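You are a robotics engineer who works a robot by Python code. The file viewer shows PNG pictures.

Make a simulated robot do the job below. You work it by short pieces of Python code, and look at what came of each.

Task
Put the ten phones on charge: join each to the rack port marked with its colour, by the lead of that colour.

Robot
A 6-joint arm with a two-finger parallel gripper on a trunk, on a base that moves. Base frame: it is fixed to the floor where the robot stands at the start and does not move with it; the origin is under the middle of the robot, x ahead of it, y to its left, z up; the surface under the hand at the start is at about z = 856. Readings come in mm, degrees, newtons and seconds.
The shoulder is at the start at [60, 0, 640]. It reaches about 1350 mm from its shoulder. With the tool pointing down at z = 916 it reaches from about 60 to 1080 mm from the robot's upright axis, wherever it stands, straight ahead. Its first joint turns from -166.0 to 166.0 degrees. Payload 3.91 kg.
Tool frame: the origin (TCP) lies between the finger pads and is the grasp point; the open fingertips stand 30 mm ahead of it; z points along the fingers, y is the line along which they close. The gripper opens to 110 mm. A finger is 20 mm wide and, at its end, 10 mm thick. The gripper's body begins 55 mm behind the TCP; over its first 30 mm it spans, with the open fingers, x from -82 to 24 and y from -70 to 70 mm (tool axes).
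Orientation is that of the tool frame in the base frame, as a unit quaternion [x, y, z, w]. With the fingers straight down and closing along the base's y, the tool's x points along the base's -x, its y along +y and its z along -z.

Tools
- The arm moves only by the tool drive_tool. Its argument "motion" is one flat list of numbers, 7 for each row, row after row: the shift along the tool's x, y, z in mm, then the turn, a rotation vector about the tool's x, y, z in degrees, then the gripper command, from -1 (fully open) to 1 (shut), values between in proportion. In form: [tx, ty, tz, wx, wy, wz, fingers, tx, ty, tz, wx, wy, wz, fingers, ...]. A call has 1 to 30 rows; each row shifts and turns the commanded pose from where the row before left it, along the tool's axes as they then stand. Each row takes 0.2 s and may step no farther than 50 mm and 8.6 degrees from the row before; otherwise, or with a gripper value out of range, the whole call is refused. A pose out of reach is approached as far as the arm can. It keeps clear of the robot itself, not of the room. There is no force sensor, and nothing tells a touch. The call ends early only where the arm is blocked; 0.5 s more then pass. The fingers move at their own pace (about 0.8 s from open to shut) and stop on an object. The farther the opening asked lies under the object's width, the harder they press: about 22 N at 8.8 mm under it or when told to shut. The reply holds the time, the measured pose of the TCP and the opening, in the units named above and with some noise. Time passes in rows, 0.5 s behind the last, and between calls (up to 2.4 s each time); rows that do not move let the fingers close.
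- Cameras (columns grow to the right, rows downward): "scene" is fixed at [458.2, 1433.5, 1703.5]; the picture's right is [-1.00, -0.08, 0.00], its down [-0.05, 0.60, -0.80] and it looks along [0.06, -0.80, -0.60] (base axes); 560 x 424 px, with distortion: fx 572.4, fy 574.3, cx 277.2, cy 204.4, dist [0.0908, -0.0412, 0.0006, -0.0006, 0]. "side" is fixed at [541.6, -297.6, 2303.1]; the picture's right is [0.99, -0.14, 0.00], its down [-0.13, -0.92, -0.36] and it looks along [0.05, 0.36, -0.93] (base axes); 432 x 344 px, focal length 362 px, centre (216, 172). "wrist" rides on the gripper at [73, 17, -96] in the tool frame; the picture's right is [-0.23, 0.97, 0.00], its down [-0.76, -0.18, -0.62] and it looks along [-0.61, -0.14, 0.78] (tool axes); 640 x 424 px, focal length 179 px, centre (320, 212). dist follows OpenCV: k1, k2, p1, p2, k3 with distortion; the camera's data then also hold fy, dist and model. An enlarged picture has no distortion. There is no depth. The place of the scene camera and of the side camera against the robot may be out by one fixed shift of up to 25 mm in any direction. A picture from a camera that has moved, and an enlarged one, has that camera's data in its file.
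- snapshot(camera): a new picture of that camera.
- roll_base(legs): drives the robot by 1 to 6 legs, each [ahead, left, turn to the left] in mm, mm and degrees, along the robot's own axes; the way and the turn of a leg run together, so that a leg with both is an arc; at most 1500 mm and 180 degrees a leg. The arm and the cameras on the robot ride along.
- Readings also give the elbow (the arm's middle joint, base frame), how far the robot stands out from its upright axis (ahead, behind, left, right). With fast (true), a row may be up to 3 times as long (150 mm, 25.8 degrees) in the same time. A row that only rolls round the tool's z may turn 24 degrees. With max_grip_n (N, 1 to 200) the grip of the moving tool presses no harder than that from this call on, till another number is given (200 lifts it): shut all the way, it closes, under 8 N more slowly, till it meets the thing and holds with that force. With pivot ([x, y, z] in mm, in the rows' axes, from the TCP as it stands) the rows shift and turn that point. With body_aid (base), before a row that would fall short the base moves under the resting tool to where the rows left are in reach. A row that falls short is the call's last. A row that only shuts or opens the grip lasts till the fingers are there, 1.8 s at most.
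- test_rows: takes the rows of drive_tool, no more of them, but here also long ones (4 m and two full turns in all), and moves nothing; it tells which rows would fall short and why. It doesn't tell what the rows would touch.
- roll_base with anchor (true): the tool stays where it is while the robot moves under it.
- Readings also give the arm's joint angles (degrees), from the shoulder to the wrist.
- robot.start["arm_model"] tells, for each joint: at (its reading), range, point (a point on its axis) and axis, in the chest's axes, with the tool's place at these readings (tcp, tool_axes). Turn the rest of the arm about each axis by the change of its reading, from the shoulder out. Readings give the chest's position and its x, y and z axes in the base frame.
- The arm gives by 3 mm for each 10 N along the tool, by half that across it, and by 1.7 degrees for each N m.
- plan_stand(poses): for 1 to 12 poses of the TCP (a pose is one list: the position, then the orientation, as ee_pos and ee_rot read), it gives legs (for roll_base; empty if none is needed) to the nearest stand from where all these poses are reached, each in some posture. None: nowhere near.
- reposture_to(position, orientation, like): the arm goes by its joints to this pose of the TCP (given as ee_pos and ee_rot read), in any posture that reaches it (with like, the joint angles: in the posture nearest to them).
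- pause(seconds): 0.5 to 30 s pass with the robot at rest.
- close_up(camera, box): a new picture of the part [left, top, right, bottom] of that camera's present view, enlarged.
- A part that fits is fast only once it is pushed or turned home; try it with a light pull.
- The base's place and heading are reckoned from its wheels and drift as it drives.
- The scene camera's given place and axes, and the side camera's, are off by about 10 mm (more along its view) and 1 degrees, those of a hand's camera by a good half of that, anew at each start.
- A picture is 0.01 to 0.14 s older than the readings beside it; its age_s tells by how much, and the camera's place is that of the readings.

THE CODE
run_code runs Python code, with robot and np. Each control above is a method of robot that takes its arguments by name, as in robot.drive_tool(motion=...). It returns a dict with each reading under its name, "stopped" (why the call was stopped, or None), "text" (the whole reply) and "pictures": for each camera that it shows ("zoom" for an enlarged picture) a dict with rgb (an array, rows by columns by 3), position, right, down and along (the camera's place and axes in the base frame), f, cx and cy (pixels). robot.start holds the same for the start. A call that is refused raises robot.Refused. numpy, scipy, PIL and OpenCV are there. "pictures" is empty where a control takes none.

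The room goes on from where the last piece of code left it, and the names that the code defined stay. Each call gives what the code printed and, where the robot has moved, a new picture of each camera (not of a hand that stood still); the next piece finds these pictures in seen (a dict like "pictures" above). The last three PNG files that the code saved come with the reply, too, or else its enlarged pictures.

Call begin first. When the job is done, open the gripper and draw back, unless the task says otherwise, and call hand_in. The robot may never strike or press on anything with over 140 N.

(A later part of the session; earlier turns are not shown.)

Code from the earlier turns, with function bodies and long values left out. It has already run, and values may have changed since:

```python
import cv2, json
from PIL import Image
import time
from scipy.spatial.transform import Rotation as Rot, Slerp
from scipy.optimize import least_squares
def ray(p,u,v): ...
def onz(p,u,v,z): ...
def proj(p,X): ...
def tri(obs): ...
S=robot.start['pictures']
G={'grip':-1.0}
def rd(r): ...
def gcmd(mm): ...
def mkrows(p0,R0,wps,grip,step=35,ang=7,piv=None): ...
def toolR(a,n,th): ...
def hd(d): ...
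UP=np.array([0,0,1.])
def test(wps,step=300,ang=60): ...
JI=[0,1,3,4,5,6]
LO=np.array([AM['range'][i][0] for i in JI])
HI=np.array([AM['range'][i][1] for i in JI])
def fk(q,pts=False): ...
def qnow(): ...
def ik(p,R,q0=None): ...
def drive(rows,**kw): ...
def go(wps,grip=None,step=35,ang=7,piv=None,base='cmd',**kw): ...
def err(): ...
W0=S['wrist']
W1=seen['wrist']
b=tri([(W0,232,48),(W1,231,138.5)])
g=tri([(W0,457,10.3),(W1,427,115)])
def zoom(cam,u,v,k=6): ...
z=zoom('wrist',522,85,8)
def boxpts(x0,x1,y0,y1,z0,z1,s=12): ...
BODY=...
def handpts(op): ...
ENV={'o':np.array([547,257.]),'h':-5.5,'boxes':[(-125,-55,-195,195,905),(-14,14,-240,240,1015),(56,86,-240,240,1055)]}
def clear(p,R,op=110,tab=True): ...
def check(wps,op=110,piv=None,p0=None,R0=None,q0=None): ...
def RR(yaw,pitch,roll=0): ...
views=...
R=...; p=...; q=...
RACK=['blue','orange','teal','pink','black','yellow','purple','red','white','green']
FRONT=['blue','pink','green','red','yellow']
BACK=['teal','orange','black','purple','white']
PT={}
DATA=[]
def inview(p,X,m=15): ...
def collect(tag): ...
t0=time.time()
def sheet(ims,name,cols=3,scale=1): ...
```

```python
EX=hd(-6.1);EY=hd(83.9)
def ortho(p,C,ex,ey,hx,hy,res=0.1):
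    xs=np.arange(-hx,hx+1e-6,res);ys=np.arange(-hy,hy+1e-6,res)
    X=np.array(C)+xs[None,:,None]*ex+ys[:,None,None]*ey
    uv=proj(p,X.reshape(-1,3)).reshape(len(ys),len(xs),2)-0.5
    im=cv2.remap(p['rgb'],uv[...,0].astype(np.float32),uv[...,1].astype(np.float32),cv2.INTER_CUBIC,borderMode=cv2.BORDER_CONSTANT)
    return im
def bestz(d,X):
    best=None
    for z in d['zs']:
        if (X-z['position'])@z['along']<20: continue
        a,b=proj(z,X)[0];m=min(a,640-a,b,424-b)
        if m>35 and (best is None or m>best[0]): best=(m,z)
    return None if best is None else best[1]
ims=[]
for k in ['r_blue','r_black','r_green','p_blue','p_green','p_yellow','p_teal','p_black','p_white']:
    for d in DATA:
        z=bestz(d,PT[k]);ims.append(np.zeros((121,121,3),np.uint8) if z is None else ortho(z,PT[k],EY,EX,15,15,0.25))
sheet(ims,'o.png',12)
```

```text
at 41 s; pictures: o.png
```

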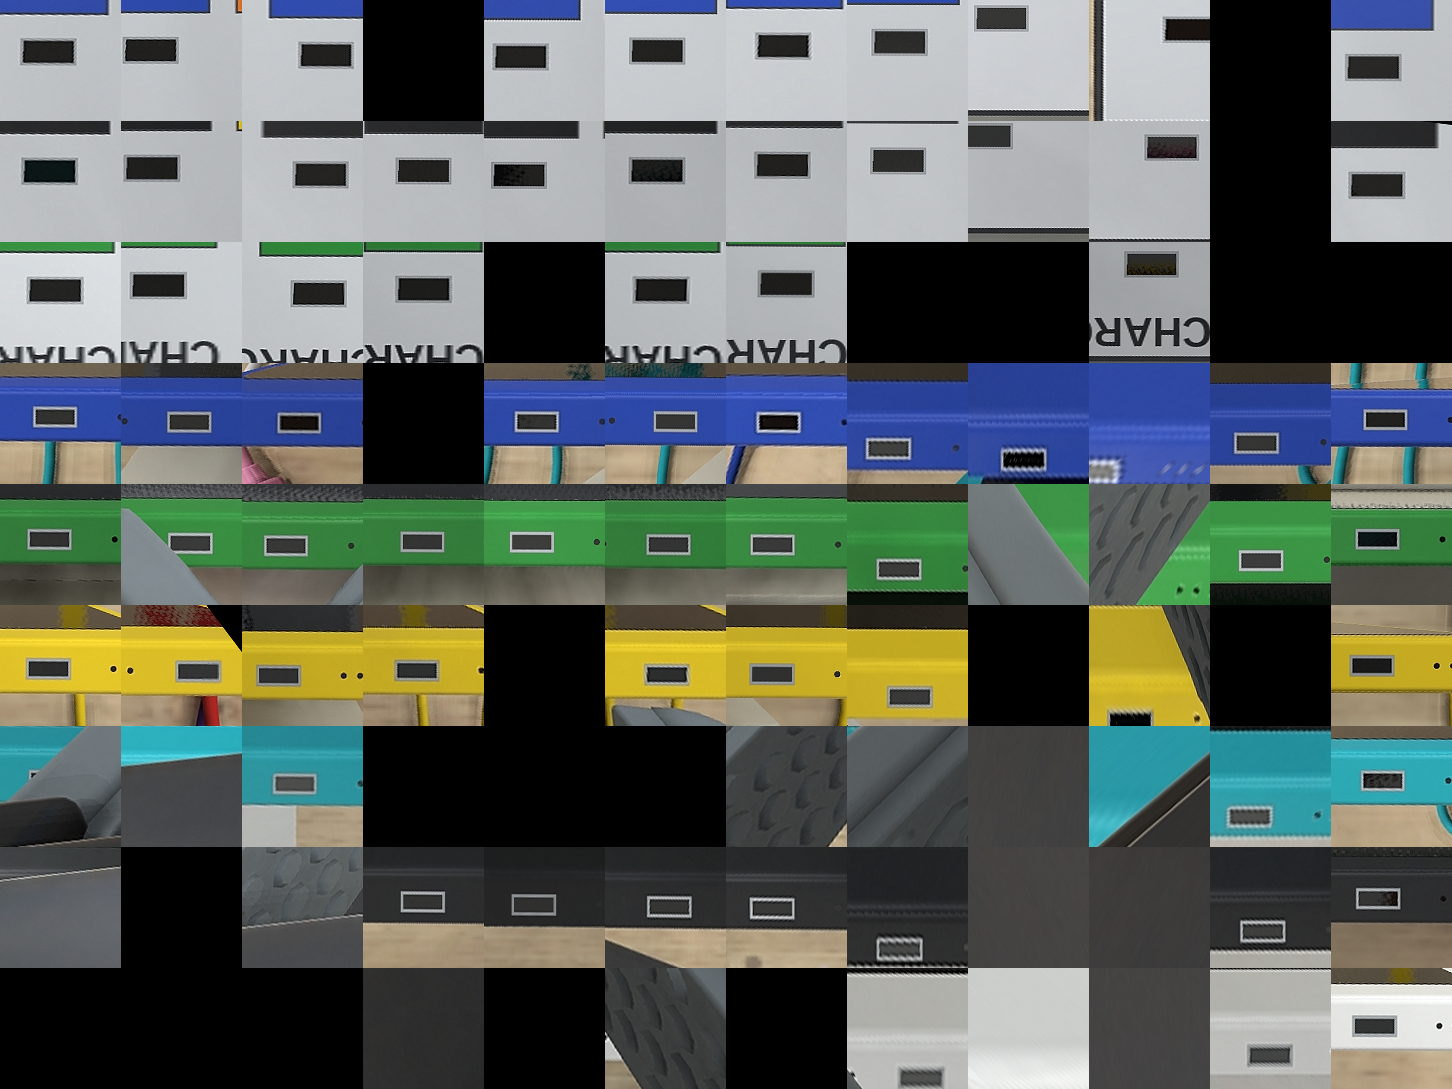

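```python
def findport(z,X,kind,H=18,res=0.1):
    w,h=(12.7,5.5) if kind=='r' else (9.6,3.6)
    im=cv2.cvtColor(ortho(z,X,EY,EX,H,H,res),cv2.COLOR_RGB2GRAY).astype(np.float32)
    xs=np.arange(-round((w/2+.6)/res),round((w/2+.6)/res)+1)*res;ys=np.arange(-round((h/2+.6)/res),round((h/2+.6)/res)+1)*res
    T=1-np.clip((w/2-abs(xs))/0.3+.5,0,1)[None,:]*np.clip((h/2-abs(ys))/0.3+.5,0,1)[:,None]
    m=cv2.matchTemplate(im,T.astype(np.float32),cv2.TM_CCOEFF_NORMED);m[~np.isfinite(m)]=0
    j,i=np.unravel_index(m.argmax(),m.shape);s=m[j,i]
    if not(0<j<m.shape[0]-1 and 0<i<m.shape[1]-1): return None,0
    cx=(i+len(xs)//2)*res-H;cy=(j+len(ys)//2)*res-H
    # refine by edges
    g=cv2.GaussianBlur(ortho(z,X+cx*EY+cy*EX,EY,EX,w/2+2,h/2+2,0.05).astype(np.float32).mean(2),(0,0),2)
    ny,nx=g.shape;gx=np.arange(nx)*.05-(w/2+2);gy=np.arange(ny)*.05-(h/2+2)
    px=np.gradient(g[abs(gy)<h/2-.7].mean(0));py=np.gradient(g[:,abs(gx)<w/2-1].mean(1))
    def pk(pr,c,e,sg):
        v=np.where(abs(c-e)<.7,pr*sg,0);v=np.maximum(v-v.max()*.6,0);return (v*c).sum()/max(v.sum(),1e-9)
    l,r_,t,b=pk(px,gx,-w/2,-1),pk(px,gx,w/2,1),pk(py,gy,-h/2,-1),pk(py,gy,h/2,1)
    G['size']=(r_-l,b-t)
    return X+(cx+(l+r_)/2)*EY+(cy+(t+b)/2)*EX,s
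def camM(p):
    M=np.c_[p['right'],p['down'],p['along']];u,_,vt=np.linalg.svd(M);return np.array(p['position'],float),u@vt
# nominal mounting
hs=[];Rs=[]
for d in DATA:
    c,M=camM(d['w']);R=Rot.from_quat(d['r']['ee_rot']).as_matrix();hs.append(R.T@(c-d['r']['ee_pos']));Rs.append(R.T@M)
H0p=np.mean(hs,0);H0R=Rot.from_matrix(Rs).mean().as_matrix();print(H0p,np.std(hs,0),H0R)
HE=np.zeros(6)
def fix(p,he=None):
    he=HE if he is None else he
    c,M=camM(p);c=c+M@he[:3];M=M@Rot.from_rotvec(np.radians(he[3:6])).as_matrix()
    q=dict(p);q.update(position=c,right=M[:,0],down=M[:,1],along=M[:,2]);return q
def detect_all(thr=0.8,H=18):
    OB=[]
    for i,d in enumerate(DATA):
        dd={'zs':[fix(z) for z in d['zs']]}
        for k,X in PT.items():
            z=bestz(dd,X)
            if z is None: continue
            v=z['position']-X
            if v[2]/np.linalg.norm(v)<0.3: continue
            Y,s=findport(z,X,k[0],H)
            if s>thr:
                u,v=proj(z,Y)[0];OB.append((i,k,(u-z['cx'])/z['f'],(v-z['cy'])/z['f'],s,G['size']))
    return OB
OB=detect_all();print(len(OB))
def BA(OB,sp=0.5,sr=0.05,so=0.0004):
    ks=sorted({o[1] for o in OB});nv=len(DATA);cams=[camM(d['w']) for d in DATA]
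    vi=np.array([o[0] for o in OB]);ki=np.array([ks.index(o[1]) for o in OB]);xy=np.array([o[2:4] for o in OB])
    C=np.array([c for c,M in cams]);Ms=np.array([M for c,M in cams])
    def f(x):
        he=x[:6];P=x[6:6+3*len(ks)].reshape(-1,3);dv=x[6+3*len(ks):].reshape(nv,6)
        c=C+Ms@he[:3]+dv[:,:3];M=Rot.from_rotvec(np.radians(dv[:,3:])).as_matrix()@Ms@Rot.from_rotvec(np.radians(he[3:])).as_matrix()
        Y=np.einsum('nij,ni->nj',M[vi],P[ki]-c[vi])
        return np.r_[((Y[:,:2]/Y[:,2:]-xy)/so).ravel(),(dv/np.r_[[sp]*3,[sr]*3]).ravel(),((P-np.array([PT[k] for k in ks]))/100).ravel()]
    s=least_squares(f,np.r_[HE,np.array([PT[k] for k in ks]).ravel(),np.zeros(nv*6)],loss='soft_l1',f_scale=2)
    x=s.x;res=s.fun[:2*len(OB)].reshape(-1,2)*so*1000
    return x[:6],dict(zip(ks,x[6:6+3*len(ks)].reshape(-1,3))),x[6+3*len(ks):].reshape(nv,6),res
he,P,dv,res=BA(OB);print(he);print(dv);print(np.median(abs(res)),np.sort(abs(res).max(1))[-10:])
for k in PT: print(k,P.get(k),sum(o[1]==k for o in OB))
```

```text
[ 74.08  17.12 -95.8 ] [1.01 1.18 0.95] [[-0.23 -0.76 -0.61]
 [ 0.97 -0.18 -0.14]
 [ 0.   -0.62  0.78]]
168
[ 1.2   0.41 -2.64  0.03 -0.5   0.1 ]
[[ 0.62  0.45 -0.89  0.06  0.01  0.02]
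 [-0.02 -0.36 -0.4  -0.03  0.07 -0.11]
 [-0.2   0.02 -0.06 -0.   -0.    0.04]
 [-0.15 -0.59  0.49 -0.04  0.02  0.02]
 [-0.44  0.92  0.62  0.02  0.02 -0.01]
 [-0.05 -0.66 -0.01 -0.03 -0.07  0.  ]
 [ 0.29 -0.24 -0.29 -0.03 -0.01  0.02]
 [-0.4  -0.47 -1.16  0.02 -0.05  0.06]
 [ 0.69 -0.22  0.68  0.01 -0.03 -0.02]
 [-0.7   1.29  0.81 -0.   -0.   -0.02]
 [ 0.31 -0.34  0.45 -0.03 -0.01 -0.03]
 [ 0.09  0.97 -0.46  0.05  0.01 -0.04]]
0.027253341665631203 [0.12 0.12 0.12 0.13 0.14 0.14 0.14 0.15 0.19 0.2 ]
r_blue [439.36  96.7  892.61] 10
r_orange [443.76 134.37 892.58] 10
r_teal [448.17 172.04 892.61] 10
r_pink [452.58 209.71 892.63] 11
r_black [456.99 247.37 892.64] 11
r_yellow [461.4  285.03 892.58] 10
r_purple [465.81 322.69 892.6 ] 9
r_red [470.22 360.37 892.54] 8
r_white [474.63 398.02 892.6 ] 7
r_green [479.05 435.71 892.53] 7
p_blue [ 523.06   73.85 1014.26] 10
p_pink [ 533.73  165.03 1014.27] 10
p_green [ 544.4   256.21 1014.23] 10
p_red [ 555.07  347.38 1014.19] 9
p_yellow [ 565.72  438.54 1014.24] 9
p_teal [ 592.43   65.73 1054.17] 3
p_orange [ 603.1   156.91 1054.14] 8
p_black [ 613.78  248.09 1054.19] 7
p_purple [ 624.44  339.27 1054.15] 6
p_white [ 635.1   430.42 1054.18] 3
at 41 s; pictures: none, as the robot has not moved
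```

```python
TC=[]
for d,v in zip(DATA,dv):
    c,M=camM(d['w']);TC.append((c+M@he[:3]+v[:3],Rot.from_rotvec(np.radians(v[3:])).as_matrix()@M@Rot.from_rotvec(np.radians(he[3:])).as_matrix()))
def fitbase(poses,name,show=True):
    def f(x):
        out=[]
        for (p,R),(c,M) in zip(poses,TC):
            Rw=Rot.from_rotvec(x[9:12]).as_matrix()
            out+=list(Rw@(p+R@x[:3]-[540,260,1000])+[540,260,1000]+x[6:9]-c)+list(np.degrees(Rot.from_matrix(Rw@R@H0R@Rot.from_rotvec(x[3:6]).as_matrix()@M.T).as_rotvec())*5)
        return np.array(out)
    s=least_squares(f,np.r_[H0p,np.zeros(9)]);r_=s.fun.reshape(-1,6)/[1,1,1,5,5,5]
    print(name,s.x[:3],np.degrees(s.x[3:6]),s.x[6:9],np.degrees(s.x[9:]),'rms',r_.std(0))
    if show: print(r_)
fitbase([(np.array(d['r']['ee_pos']),Rot.from_quat(d['r']['ee_rot']).as_matrix()) for d in DATA],'read')
fitbase([(d['cp'],d['cR']) for d in DATA],'cmd')
fitbase([fk(np.array(d['r']['joint angles'])[JI]) for d in DATA],'fk')
fitbase([(camM(d['w'])[0]-camM(d['w'])[1]@H0R.T@H0p,camM(d['w'])[1]@H0R.T) for d in DATA],'cam')
for d in DATA[:4]: print(d['w']['position'],[z['position'] for z in d['zs'][:3]])
```

```text
read [ 74.08  18.67 -97.66] [-0.   -0.51  0.09] [-1.29  0.1   0.23] [ 0.03  0.02 -0.  ] rms [0.43 0.85 0.71 0.06 0.06 0.08]
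[[-0.6  -0.36 -1.43 -0.04 -0.02 -0.01]
 [-0.16 -0.4  -0.12  0.05  0.07 -0.07]
 [ 0.63  1.52  0.13 -0.03  0.06 -0.07]
 [-0.34 -1.2  -0.93  0.14 -0.02  0.07]
 [-0.53 -0.33  0.86  0.02  0.03 -0.08]
 [ 0.57 -0.3  -0.16 -0.06 -0.07  0.1 ]
 [-0.15  0.47  0.83 -0.03  0.11 -0.06]
 [-0.5   0.99 -0.69 -0.09 -0.11  0.03]
 [ 0.2  -1.51 -0.13  0.04  0.01  0.13]
 [ 0.13  0.51  0.14  0.01 -0.06 -0.14]
 [ 0.17 -0.2   0.63  0.03  0.02  0.05]
 [ 0.57  0.81  0.87 -0.02  0.01  0.  ]]
cmd [ 74.27  18.32 -98.87] [-0.09 -0.5   0.1 ] [-2.74  1.15  1.59] [ 0.11  0.06 -0.03] rms [0.75 0.87 0.68 0.13 0.08 0.11]
[[-0.67 -0.67  0.27  0.26 -0.   -0.06]
 [ 0.79  2.13 -0.33  0.13  0.09  0.01]
 [-0.49 -0.27 -0.81  0.15  0.08  0.01]
 [ 0.76  0.6   0.69 -0.03  0.07 -0.01]
 [ 0.75 -0.11 -0.04 -0.07  0.06 -0.18]
 [ 0.59 -0.2   0.69  0.05 -0.02  0.17]
 [-0.33 -1.48  0.27 -0.25 -0.1   0.22]
 [ 0.72 -0.76 -0.07  0.03 -0.18  0.05]
 [-1.6  -0.36 -1.34  0.    0.02 -0.07]
 [ 0.42  0.42 -0.84  0.02 -0.06 -0.09]
 [-0.66 -0.03  0.94 -0.06  0.05 -0.09]
 [-0.27  0.73  0.55 -0.18  0.08 -0.03]]
fk [ 73.44  17.49 -99.52] [-0.05 -0.49  0.19] [ 0.89  1.25 -3.93] [-0.09  0.17  0.03] rms [0.49 0.41 0.27 0.04 0.06 0.04]
[[-0.25 -0.34  0.4  -0.01 -0.07  0.  ]
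 [-0.    0.12  0.2  -0.01 -0.01  0.04]
 [-0.54 -0.45  0.21  0.02 -0.04 -0.  ]
 [-0.34  0.53 -0.02  0.07  0.05  0.  ]
 [-0.21 -0.34  0.14 -0.03 -0.03 -0.07]
 [ 0.89 -0.35 -0.19  0.03 -0.01 -0.07]
 [-0.09  0.29  0.04 -0.05  0.01  0.02]
 [ 0.28  0.44 -0.63 -0.04  0.11  0.01]
 [ 1.    0.59 -0.25  0.    0.06  0.01]
 [-0.64 -0.15 -0.15 -0.01 -0.07  0.04]
 [ 0.1   0.33 -0.08 -0.07  0.11  0.03]
 [-0.21 -0.66  0.33  0.01  0.01 -0.08]]
cam [ 75.23  18.59 -98.09] [-0.02 -0.53  0.14] [-0.02  0.2  -0.07] [0.01 0.05 0.05] rms [0.38 0.62 0.61 0.04 0.04 0.04]
[[-0.6  -0.36  0.88 -0.07 -0.01 -0.01]
 [ 0.12  0.43  0.38  0.02 -0.06  0.11]
 [ 0.08  0.07  0.07 -0.    0.01 -0.03]
 [ 0.19  0.57 -0.51  0.08 -0.01 -0.02]
 [ 0.52 -0.74 -0.66 -0.05  0.01  0.02]
 [ 0.1   0.74 -0.01  0.03  0.09 -0.01]
 [-0.32  0.3   0.29  0.02 -0.01  0.  ]
 [ 0.37  0.51  1.15 -0.01  0.05 -0.06]
 [-0.66  0.23 -0.69  0.01  0.03  0.02]
 [ 0.52 -1.26 -0.78  0.02  0.01  0.02]
 [-0.28  0.37 -0.5   0.05  0.01  0.03]
 [-0.04 -0.84  0.38 -0.05 -0.01  0.04]]
[ 466.   277.8 1232. ] [array([ 466. ,  277.8, 1232. ]), array([ 466. ,  277.8, 1232. ]), array([ 466. ,  277.8, 1232. ])]
[ 432.1  145.9 1204.8] [array([ 432.1,  145.9, 1204.8]), array([ 432.1,  145.9, 1204.8]), array([ 432.1,  145.9, 1204.8])]
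[ 463.7  407.9 1205.4] [array([ 463.7,  407.9, 1205.4]), array([ 463.7,  407.9, 1205.4]), array([ 463.7,  407.9, 1205.4])]
[ 456.9  285.5 1207.1] [array([ 456.9,  285.5, 1207.1]), array([ 456.9,  285.5, 1207.1]), array([ 456.9,  285.5, 1207.1])]
at 41 s; pictures: none, as the robot has not moved
```

```python
ks=list(PT);A=np.array([P[k] for k in ks]);cen=A.mean(0)
for k in ks: PT[k]=cen+(P[k]-cen)*1.0021
EY=PT['r_green']-PT['r_blue'];EY[2]=0;EY/=np.linalg.norm(EY);EX=np.cross(EY,UP);HEAD=np.degrees(np.arctan2(EX[1],EX[0]));print(HEAD)
FX=np.c_[EX,EY,UP];O=(PT['r_blue']+PT['r_green'])/2
for k in ks: print(k,(PT[k]-O)@FX)
HE=he.copy()
HP=np.array([74.3,18.3,-98.2]);HR=H0R@Rot.from_rotvec(np.radians(he[3:])).as_matrix()   # camera in tool frame
ENV={'o':O[:2],'h':HEAD,'boxes':[(-38,25,-195,195,893),(92,112,-232,232,1014.5),(162,182,-232,232,1054.5)]}
print([np.mean([o[5] for o in OB if o[1][0]==k],0) for k in 'rp'])
def setcam(p,c,M):
    q=dict(p);q.update(position=c,right=M[:,0],down=M[:,1],along=M[:,2]);return q
def locate(keys,verbose=False,H=8,thr=0.8):
    w=fix(robot.snapshot(camera='wrist')['pictures']['wrist']);c,M=camM(w);zs=[];ob=[]
    for k in keys:
        X=PT[k];uv=inview(w,X)
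        if uv is None: continue
        z=bestz({'zs':zs},X)
        if z is None: z=fix(zoom('wrist',uv[0],uv[1],6));zs.append(z)
        Y,s=findport(z,X,k[0],H)
        if s>thr: ob.append((X,M.T@(Y-c)))
    X=np.array([o[0] for o in ob]);d=np.array([o[1][:2]/o[1][2] for o in ob])
    def f(x):
        Y=(X-c-x[:3])@(Rot.from_rotvec(np.radians(x[3:])).as_matrix()@M)
        return np.r_[((Y[:,:2]/Y[:,2:]-d)/0.0002).ravel(),x[:3]/2,x[3:]/0.07]
    s=least_squares(f,np.zeros(6),loss='soft_l1',f_scale=2)
    c2=c+s.x[:3];M2=Rot.from_rotvec(np.radians(s.x[3:])).as_matrix()@M
    R=M2@HR.T
    if verbose: print(len(ob),s.x,abs(s.fun[:-6]).max())
    return c2-R@HP,R
go([([450,250,1020],RR(HEAD,-30))])
keys=['r_orange','r_teal','r_pink','r_black','r_yellow','r_red']
print(clear(G['cp'],G['cR']))
p0,R0=locate(keys,True);c0=G['cp'].copy();e0=G['p'].copy();print(p0,c0,e0)
for d_ in [(0,0,0),(0.5,0,0),(0.5,0,0),(0,1,0),(0,-1,0),(0,0,-1),(0,0,-1),(0,0,-3),(0,0,-10),(-1,0,0),(0,0,15)]:
    go([(G['cp']+d_,G['cR'])]);p1,R1=locate(keys)
    print('cmd',G['cp']-c0,'read',G['p']-e0,'vis',p1-p0,np.degrees(Rot.from_matrix(R1@R0.T).as_rotvec()))
```

```text
-6.677739798332418
r_blue [  -0.   -171.02    0.04]
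r_orange [  -0.   -133.02    0.01]
r_teal [ -0.   -95.     0.03]
r_pink [ -0.01 -57.     0.06]
r_black [ -0.01 -19.     0.06]
r_yellow [-0.01 19.    0.01]
r_purple [-0.01 57.    0.03]
r_red [-0.   95.01 -0.04]
r_white [ -0.   133.     0.03]
r_green [  0.   171.02  -0.04]
p_blue [  85.97 -184.01  121.95]
p_pink [ 85.96 -92.01 121.95]
p_green [ 85.96  -0.02 121.91]
p_red [ 85.96  91.97 121.87]
p_yellow [ 85.94 183.94 121.92]
p_teal [ 155.96 -184.01  161.93]
p_orange [155.95 -92.01 161.91]
p_black [155.96  -0.01 161.95]
p_purple [155.95  91.98 161.92]
p_white [155.93 183.95 161.95]
[array([12.59,  5.44]), array([9.86, 3.7 ])]
[ 96.02  75.47 118.83 133.02 267.01]
6 [-0.22  0.76  0.74  0.03 -0.   -0.04] 0.18041532081153333
[ 447.71  252.49 1022.9 ] [ 450.  250. 1020.] [ 448.5  252.1 1022. ]
cmd [0. 0. 0.] read [-0.1  0.1  0.1] vis [-0.04  0.49 -0.02] [-0.   -0.    0.02]
cmd [0.5 0.  0. ] read [ 0.8 -1.7  0.2] vis [ 0.    0.06 -0.11] [-0.02 -0.02  0.  ]
cmd [1. 0. 0.] read [ 0.8 -1.8  0.2] vis [ 0.   -0.32 -0.11] [-0.01 -0.02  0.  ]
cmd [1. 1. 0.] read [ 0.8 -1.8  0.2] vis [ 0.01 -0.33 -0.12] [-0.01 -0.02  0.  ]
cmd [1. 0. 0.] read [ 0.7 -1.4  0.2] vis [ 0.27 -0.85 -0.17] [0.02 0.06 0.02]
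cmd [ 1.  0. -1.] read [-1.   0.3 -0.7] vis [ 0.45 -1.13 -0.76] [ 0.01  0.16 -0.  ]
cmd [ 1.  0. -2.] read [ 0.5 -1.3 -2.3] vis [ 0.04 -1.02 -1.86] [ 0.02 -0.03  0.03]
cmd [ 1.  0. -5.] read [ 0.4 -0.7 -4.7] vis [ 0.33 -0.66 -3.96] [0.01 0.05 0.01]
cmd [  1.   0. -15.] read [  1.2  -2.8 -14.7] vis [  0.51  -1.38 -14.09] [-0.03  0.06  0.03]
cmd [  0.   0. -15.] read [  0.1  -1.8 -14.6] vis [ -0.15  -1.42 -14.65] [-0.    0.06  0.01]
Traceback (most recent call last):
  File "code15", line 35, in <module>
    go([(G['cp']+d_,G['cR'])]);p1,R1=locate(keys)
                                     ~~~~~~^^^^^^
  File "code15", line 25, in locate
    s=least_squares(f,np.zeros(6),loss='soft_l1',f_scale=2)
  File "code15", line 23, in f
    Y=(X-c-x[:3])@(Rot.from_rotvec(np.radians(x[3:])).as_matrix()@M)
       ~^~
ValueError: operands could not be broadcast together with shapes (0,) (3,)
at 49 s; pictures: scene, wrist, side, 252_zoom.png, 253_zoom.png, 254_zoom.png
```

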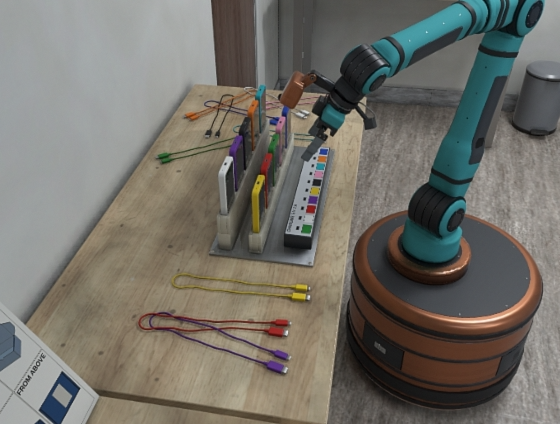

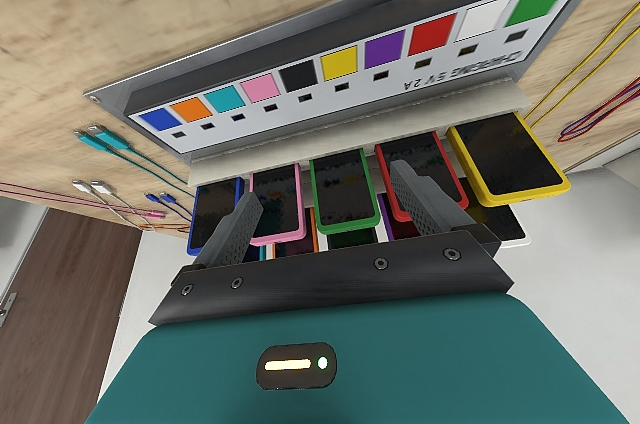

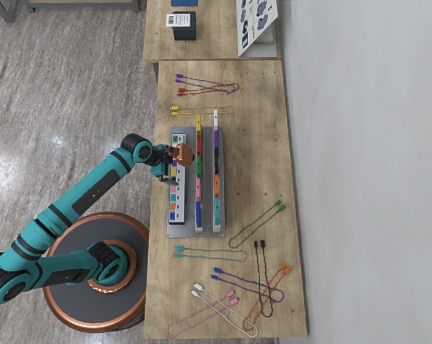

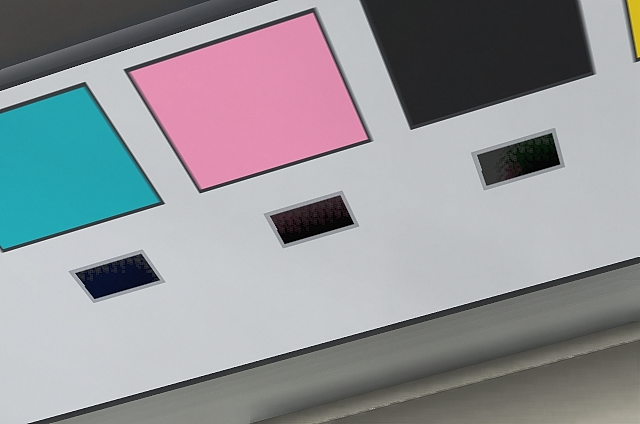

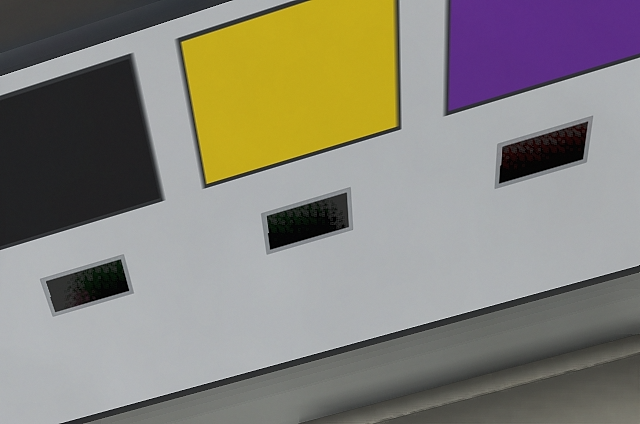

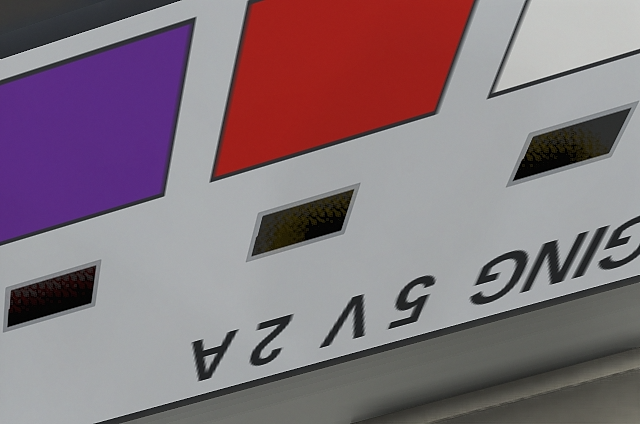

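```python
keys=['r_orange','r_teal','r_pink','r_yellow','r_purple']
def show(tag=''):
    p1,R1=locate(keys,H=14)
    print(tag,'cmd',G['cp']-c0,'read',G['p']-c0,'fk',fk(qnow())[0]-c0,'vis',p1-c0,'vis-cmd',p1-G['cp'],np.degrees(Rot.from_matrix(R1@G['cR'].T).as_rotvec()))
show();rd(robot.pause(seconds=2));show('wait')
for d_ in [(0,1,0)]*4+[(0,-1,0)]*6+[(1,0,0)]*4+[(-1,0,0)]*5:
    go([(G['cp']+d_,G['cR'])]);rd(robot.pause(seconds=0.6));show()
Image.fromarray(np.zeros((8,8,3),np.uint8)).save('n.png')
```

```text
cmd [0. 0. 0.] read [-2.   0.1  3.1] fk [-3.3   0.71  5.32] vis [-3.08  1.22  2.84] vis-cmd [-3.08  1.22  2.84] [ 0.14 -0.02 -0.15]
wait cmd [0. 0. 0.] read [-2.2  0.   3.4] fk [-3.95  1.11  5.22] vis [-3.22  1.28  3.38] vis-cmd [-3.22  1.28  3.38] [ 0.12 -0.06 -0.12]
 cmd [0. 1. 0.] read [-2.5  1.1  4. ] fk [-3.68  2.03  4.56] vis [-3.44  2.41  3.32] vis-cmd [-3.44  1.41  3.32] [ 0.13 -0.12 -0.11]
 cmd [0. 2. 0.] read [-3.2  3.6  3.4] fk [-3.88  2.93  5.63] vis [-3.28  3.52  3.28] vis-cmd [-3.28  1.52  3.28] [ 0.15 -0.02 -0.1 ]
 cmd [0. 3. 0.] read [-2.1  3.   1.9] fk [-4.06  4.53  4.97] vis [-3.44  4.68  3.19] vis-cmd [-3.44  1.68  3.19] [ 0.15 -0.06 -0.1 ]
 cmd [0. 4. 0.] read [-1.9  5.1  1.8] fk [-3.98  5.61  5.15] vis [-3.59  5.87  3.11] vis-cmd [-3.59  1.87  3.11] [ 0.14 -0.1  -0.11]
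 cmd [0. 3. 0.] read [-1.8  4.7  2.8] fk [-4.06  4.53  4.97] vis [-3.52  5.07  3.03] vis-cmd [-3.52  2.07  3.03] [ 0.12 -0.11 -0.12]
 cmd [0. 2. 0.] read [-1.9  3.3  3.3] fk [-3.63  3.16  3.76] vis [-3.5   3.49  2.93] vis-cmd [-3.5   1.49  2.93] [ 0.14 -0.15 -0.1 ]
 cmd [0. 1. 0.] read [-1.3  3.8  2.4] fk [-3.51  2.36  3.68] vis [-3.17  2.65  1.86] vis-cmd [-3.17  1.65  1.86] [ 0.14 -0.04 -0.11]
 cmd [0. 0. 0.] read [-1.9  1.8  1.8] fk [-3.77  0.95  4.38] vis [-3.02  1.83  2.82] vis-cmd [-3.02  1.83  2.82] [ 0.13 -0.02 -0.12]
 cmd [ 0. -1.  0.] read [-1.7  0.7  1.3] fk [-3.11 -0.19  4.24] vis [-3.14  0.36  2.68] vis-cmd [-3.14  1.36  2.68] [ 0.12 -0.12 -0.11]
 cmd [ 0. -2.  0.] read [-1.8 -0.4  1.4] fk [-3.21 -1.26  4.06] vis [-3.18 -0.53  2.6 ] vis-cmd [-3.18  1.47  2.6 ] [ 0.12 -0.17 -0.12]
 cmd [ 1. -2.  0.] read [-0.4  0.2  1.8] fk [-2.47 -0.59  4.34] vis [-1.91 -0.37  2.6 ] vis-cmd [-2.91  1.63  2.6 ] [ 0.16 -0.05 -0.1 ]
 cmd [ 2. -2.  0.] read [-1.3 -1.5  1.1] fk [-1.6  -1.46  4.31] vis [-0.86 -1.05  2.49] vis-cmd [-2.86  0.95  2.49] [ 0.12 -0.07 -0.12]
 cmd [ 3. -2.  0.] read [-1.3 -1.5  1.1] fk [-1.6  -1.46  4.31] vis [-0.86 -1.06  2.5 ] vis-cmd [-3.86  0.94  2.5 ] [ 0.12 -0.07 -0.12]
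 cmd [ 4. -2.  0.] read [ 0.6 -1.3  3.4] fk [-0.19 -1.25  5.67] vis [ 0.16 -0.85  3.45] vis-cmd [-3.84  1.15  3.45] [ 0.14 -0.06 -0.11]
 cmd [ 3. -2.  0.] read [ 0.2 -2.4  3.6] fk [-1.57 -1.52  5.28] vis [-0.99 -0.72  3.38] vis-cmd [-3.99  1.28  3.38] [ 0.13 -0.1  -0.12]
 cmd [ 2. -2.  0.] read [ 0.2 -2.3  3.6] fk [-1.57 -1.52  5.28] vis [-0.98 -0.71  3.39] vis-cmd [-2.98  1.29  3.39] [ 0.12 -0.11 -0.12]
 cmd [ 1. -2.  0.] read [-1.3 -1.6  1.4] fk [-2.07 -1.22  3.37] vis [-1.92 -0.64  2.33] vis-cmd [-2.92  1.36  2.33] [ 0.13 -0.07 -0.12]
 cmd [ 0. -2.  0.] read [-1.5 -0.3  1.7] fk [-3.21 -1.26  4.06] vis [-2.85 -0.68  2.31] vis-cmd [-2.85  1.32  2.31] [ 0.17 -0.03 -0.09]
 cmd [-1. -2.  0.] read [-2.5 -0.1  2.1] fk [-4.37 -1.26  3.77] vis [-3.92 -0.58  2.23] vis-cmd [-2.92  1.42  2.23] [ 0.15 -0.06 -0.1 ]
at 71 s; pictures: scene, wrist, side, n.png
```

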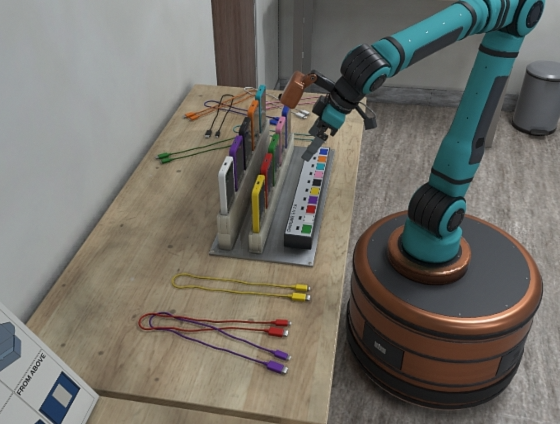

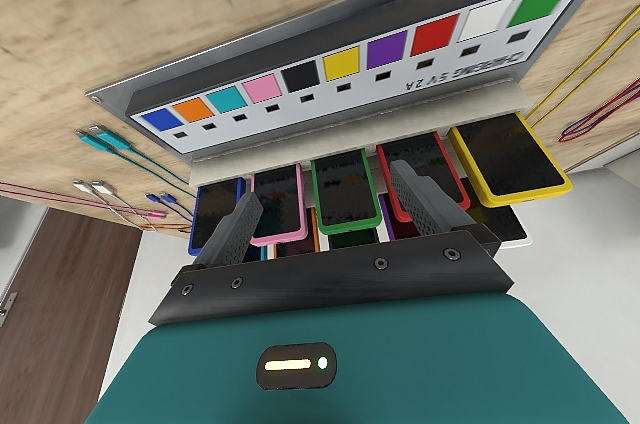

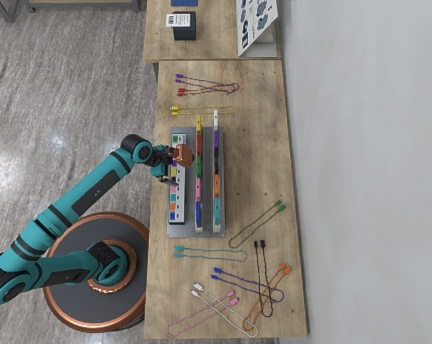

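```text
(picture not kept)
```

```python
def tiles(cam='wrist',k=3,box=(0,0,640,270)):
    W,H={'wrist':(640,424),'scene':(560,424),'side':(432,344)}[cam];w,h=W/k,H/k;out=[]
    nx=int(np.ceil((box[2]-box[0])/w-1e-6));ny=int(np.ceil((box[3]-box[1])/h-1e-6))
    for t in np.linspace(box[1],box[3]-h,ny):
        for l in np.linspace(box[0],box[2]-w,nx):
            out.append(robot.close_up(camera=cam,box=[float(l),float(t),float(l+w),float(t+h)])['pictures']['zoom'])
    return out
def mosaic(ps,x0,x1,y0,y1,z=860,res=0.7,grid=50):
    # map picture: columns = +y to the right reversed? columns=+y, rows=+x
    ys=np.arange(y0,y1,res);xs=np.arange(x0,x1,res)
    X=np.stack(np.broadcast_arrays(xs[:,None],ys[None,:],np.full((1,1),float(z))),-1).reshape(-1,3)
    out=np.zeros((len(xs),len(ys),3),np.uint8)
    for p in ps:
        uv=proj(p,X);h,w=p['rgb'].shape[:2];ok=(((X-p['position'])@p['along'])>10)&(uv[:,0]>=0)&(uv[:,0]<=w)&(uv[:,1]>=0)&(uv[:,1]<=h)
        uv=uv.reshape(len(xs),len(ys),2).astype(np.float32)-.5;ok=ok.reshape(len(xs),len(ys))
        im=cv2.remap(p['rgb'],uv[...,0],uv[...,1],cv2.INTER_LINEAR,borderMode=cv2.BORDER_REPLICATE);out[ok]=im[ok]
    if grid:
        for y in range(int(np.ceil(y0/grid))*grid,int(y1),grid):
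            u=int((y-y0)/res);cv2.putText(out,str(y),(u+2,12),0,.4,(255,255,255),1)
            for x in range(int(np.ceil(x0/grid))*grid,int(x1),grid): cv2.drawMarker(out,(u,int((x-x0)/res)),(0,0,0),cv2.MARKER_CROSS,5,1)
        for x in range(int(np.ceil(x0/grid))*grid,int(x1),grid): cv2.putText(out,str(x),(2,int((x-x0)/res)+4),0,.4,(255,255,255),1)
    return out
def save(im,name): Image.fromarray(im).save(name)
def safego(wps,op=110,minclr=12,**kw):
    c=check(wps,op,kw.get('piv'))
    if c['clr'].min()<minclr or c['marg'].min()<1.5 or c['dq']>20:
        raise RuntimeError('unsafe %s'%c)
    return go(wps,**kw)
safego([([480,260,1120],RR(0,-10)),([560,560,1120],RR(0,0)),([700,700,1060],RR(0,12))])
robot.pause(seconds=1);TA=[fix(z) for z in tiles()]
save(mosaic(TA,380,900,480,900,res=0.6),'mapA.png')
safego([([600,560,1130],RR(0,0)),([560,100,1130],RR(0,0)),([720,-150,1120],RR(0,5))])
robot.pause(seconds=1);TB=[fix(z) for z in tiles()]
save(mosaic(TB,280,950,-450,150,res=0.7),'mapB.png')
```

```text
Traceback (most recent call last):
  File "code17", line 29, in <module>
    safego([([480,260,1120],RR(0,-10)),([560,560,1120],RR(0,0)),([700,700,1060],RR(0,12))])
    ~~~~~~^^^^^^^^^^^^^^^^^^^^^^^^^^^^^^^^^^^^^^^^^^^^^^^^^^^^^^^^^^^^^^^^^^^^^^^^^^^^^^^^^
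  File "code17", line 27, in safego
    raise RuntimeError('unsafe %s'%c)
RuntimeError: unsafe {'clr': array([115.44,  68.18,  70.78, 152.44,  -5.05]), 'marg': array([115.79,  65.05,   7.3 , 144.19,  -8.8 , 120.74]), 'dq': np.float64(12.9), 'q5': np.float64(68.5), 'q': array([-45.64,  52.95,   9.3 ,  10.6 , 123.8 ,  51.26])}
at 71 s; pictures: none, as the robot has not moved
```

```python
def clear(p,R,op=110):
    P=handpts(op)@R.T+p
    L=np.c_[(P-O)@FX[:,:2],P[:,2]];out=[]
    for x0,x1,y0,y1,z1 in ENV['boxes']:
        d=np.c_[np.maximum(x0-L[:,0],L[:,0]-x1),np.maximum(y0-L[:,1],L[:,1]-y1),L[:,2]-z1]
        out.append((np.linalg.norm(np.maximum(d,0),axis=1)+np.minimum(d.max(1),0)).min())
    out.append(P[:,2].min()-856);out.append(475-L[:,0].max())
    return np.array(out)
ENV['boxes']=[(-42,28,-200,200,893),(77,95,-228,228,1014.5),(147,165,-228,228,1054.5)]
safego([([480,260,1120],RR(0,-10)),([540,560,1120],RR(0,0)),([620,660,1020],RR(0,8))])
robot.pause(seconds=1);TA=[fix(z) for z in tiles()]
save(mosaic(TA,380,900,480,900,res=0.6),'mapA.png')
safego([([560,560,1130],RR(0,0)),([560,100,1130],RR(0,0)),([700,-150,1100],RR(0,3))])
robot.pause(seconds=1);TB=[fix(z) for z in tiles()]
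save(mosaic(TB,280,950,-450,150,res=0.7),'mapB.png')
```

```text
at 84 s; pictures: scene, wrist, side, mapA.png, mapB.png
```

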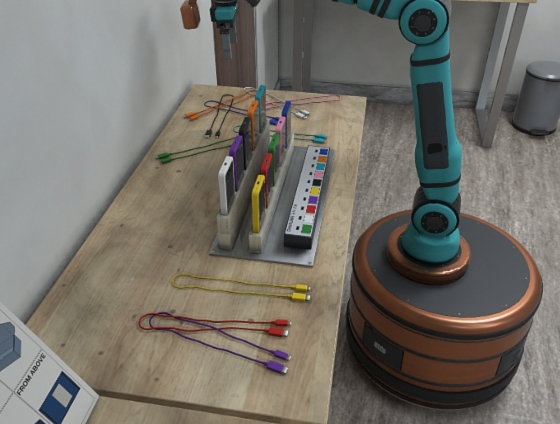

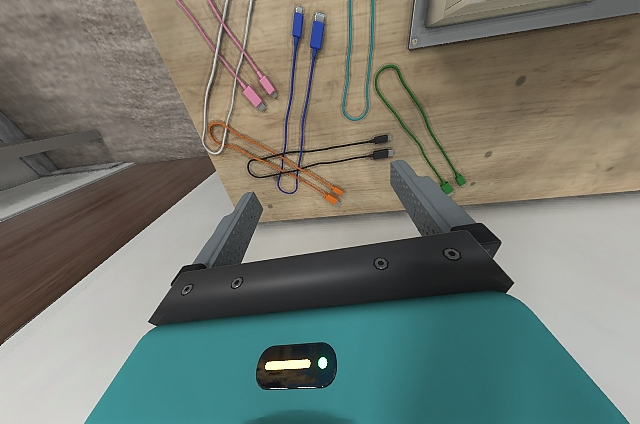

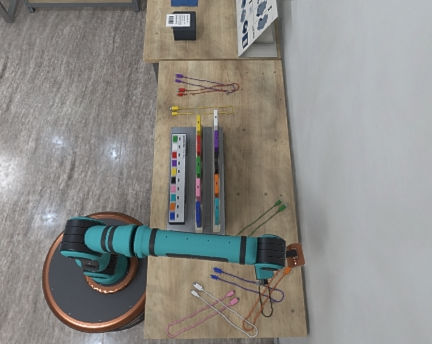

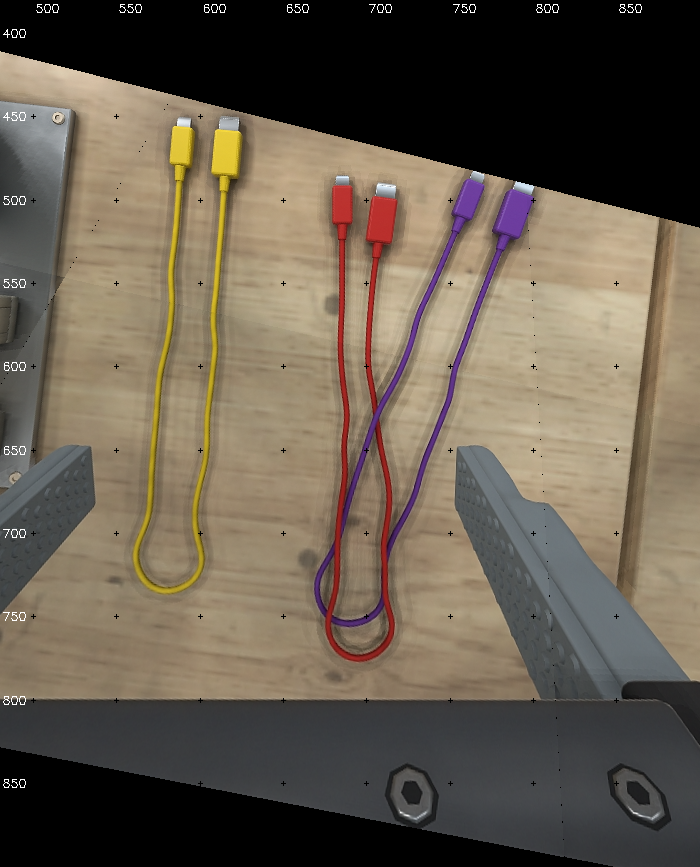

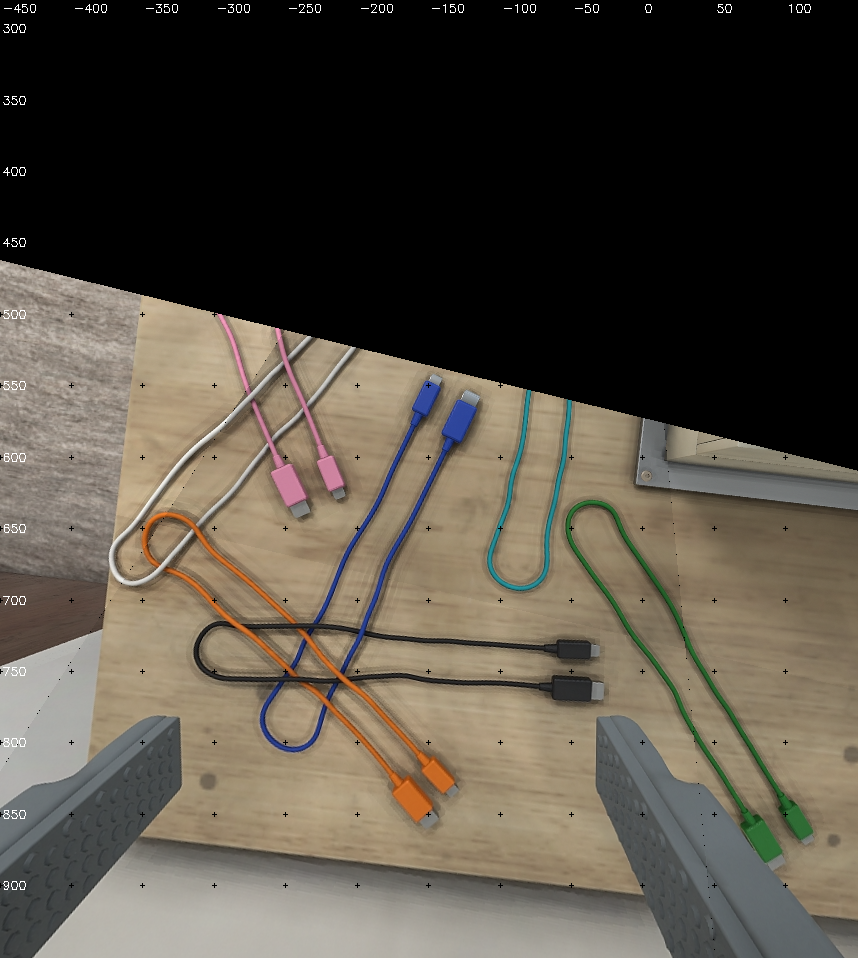

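```python
TH=28
PV=[]
def look(X,k=4,cam='wrist'):
    w=fix(robot.snapshot(camera='wrist')['pictures']['wrist']);u,v=proj(w,X)[0]
    return fix(zoom('wrist',u,v,k))
Xb=np.array([568,-138,862.])
for p,R in [([580,-140,960],toolR(hd(157),UP,TH)),([575,-135,915],toolR(hd(157),UP,TH)),([560,-135,915],toolR(hd(157),UP,-15)),([575,-150,915],toolR(hd(100),UP,-5)),([560,-125,925],toolR(hd(230),UP,-5))]:
    safego([(p,R)]);robot.pause(seconds=1);PV.append(look(Xb,3))
sheet([p['rgb'] for p in PV],'pv.png',2)
```

```text
at 100 s; pictures: scene, wrist, side, pv.png
```

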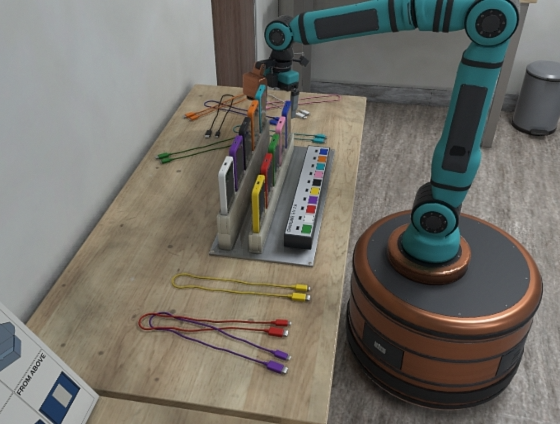

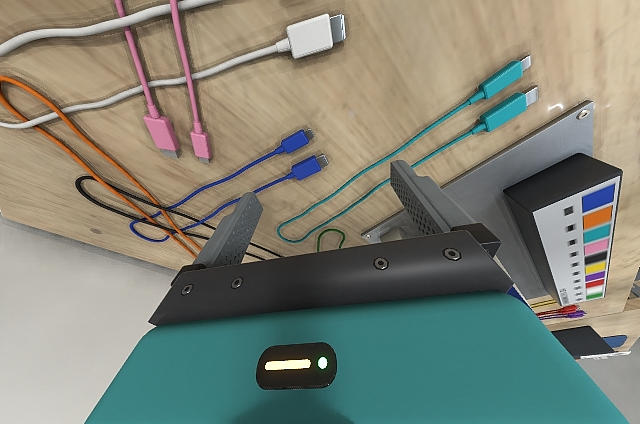

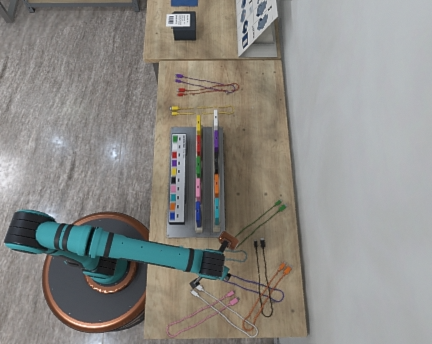

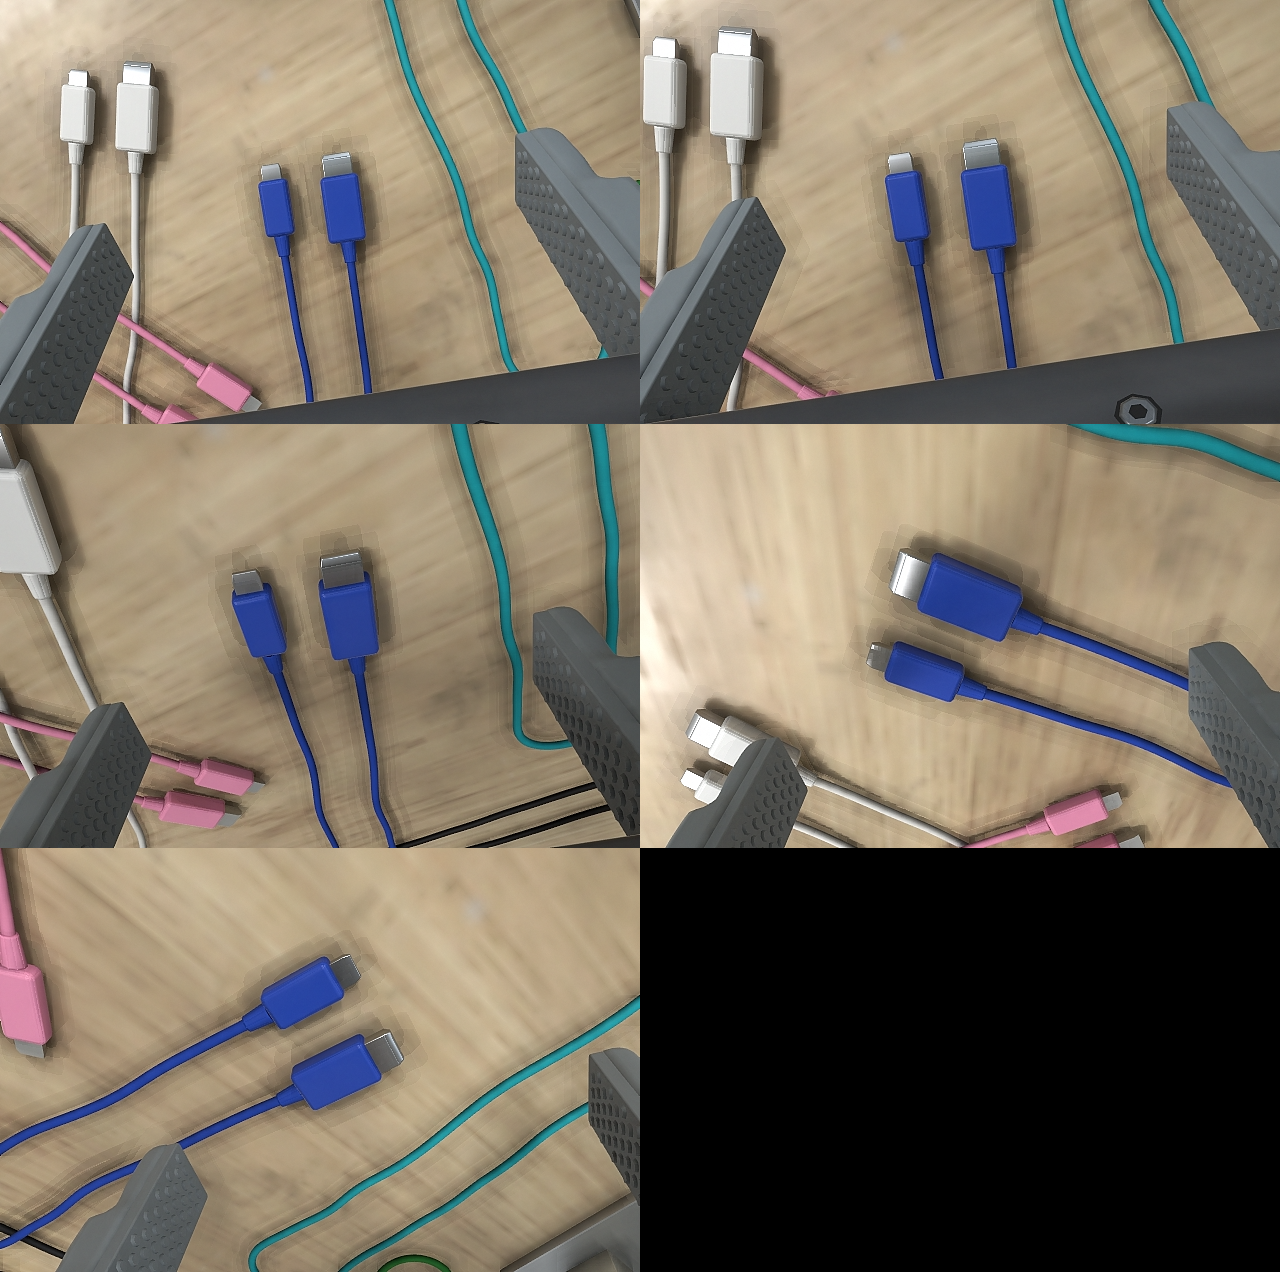

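```python
z1=zoom('wrist',318,35,6);z2=zoom('wrist',510,92,6)
safego([([540,-135,915],toolR(hd(157),UP,-35))]);robot.pause(seconds=1);z3=look(Xb,6);PV.append(z3)
safego([([575,-140,915],toolR(hd(70),UP,-35))]);robot.pause(seconds=1);z4=look(Xb,5);PV.append(z4)
sheet([z['rgb'] for z in (z1,z2,z3,z4)],'pv.png',2)
```

```text
Traceback (most recent call last):
  File "code20", line 3, in <module>
    safego([([575,-140,915],toolR(hd(70),UP,-35))]);robot.pause(seconds=1);z4=look(Xb,5);PV.append(z4)
    ~~~~~~^^^^^^^^^^^^^^^^^^^^^^^^^^^^^^^^^^^^^^^^^
  File "code17", line 27, in safego
    raise RuntimeError('unsafe %s'%c)
RuntimeError: unsafe {'clr': array([ 89.08,  11.26,   4.01,  28.69, 219.84]), 'marg': array([152.24,  65.45,  19.42, 126.22,  32.81,  56.45]), 'dq': np.float64(12.3), 'q5': np.float64(38.2), 'q': array([  3.08,  -1.71, 112.6 , -33.63,  82.19, 115.55])}
at 104 s; pictures: scene, wrist, side, 418_zoom.png, 419_zoom.png, 423_zoom.png
```

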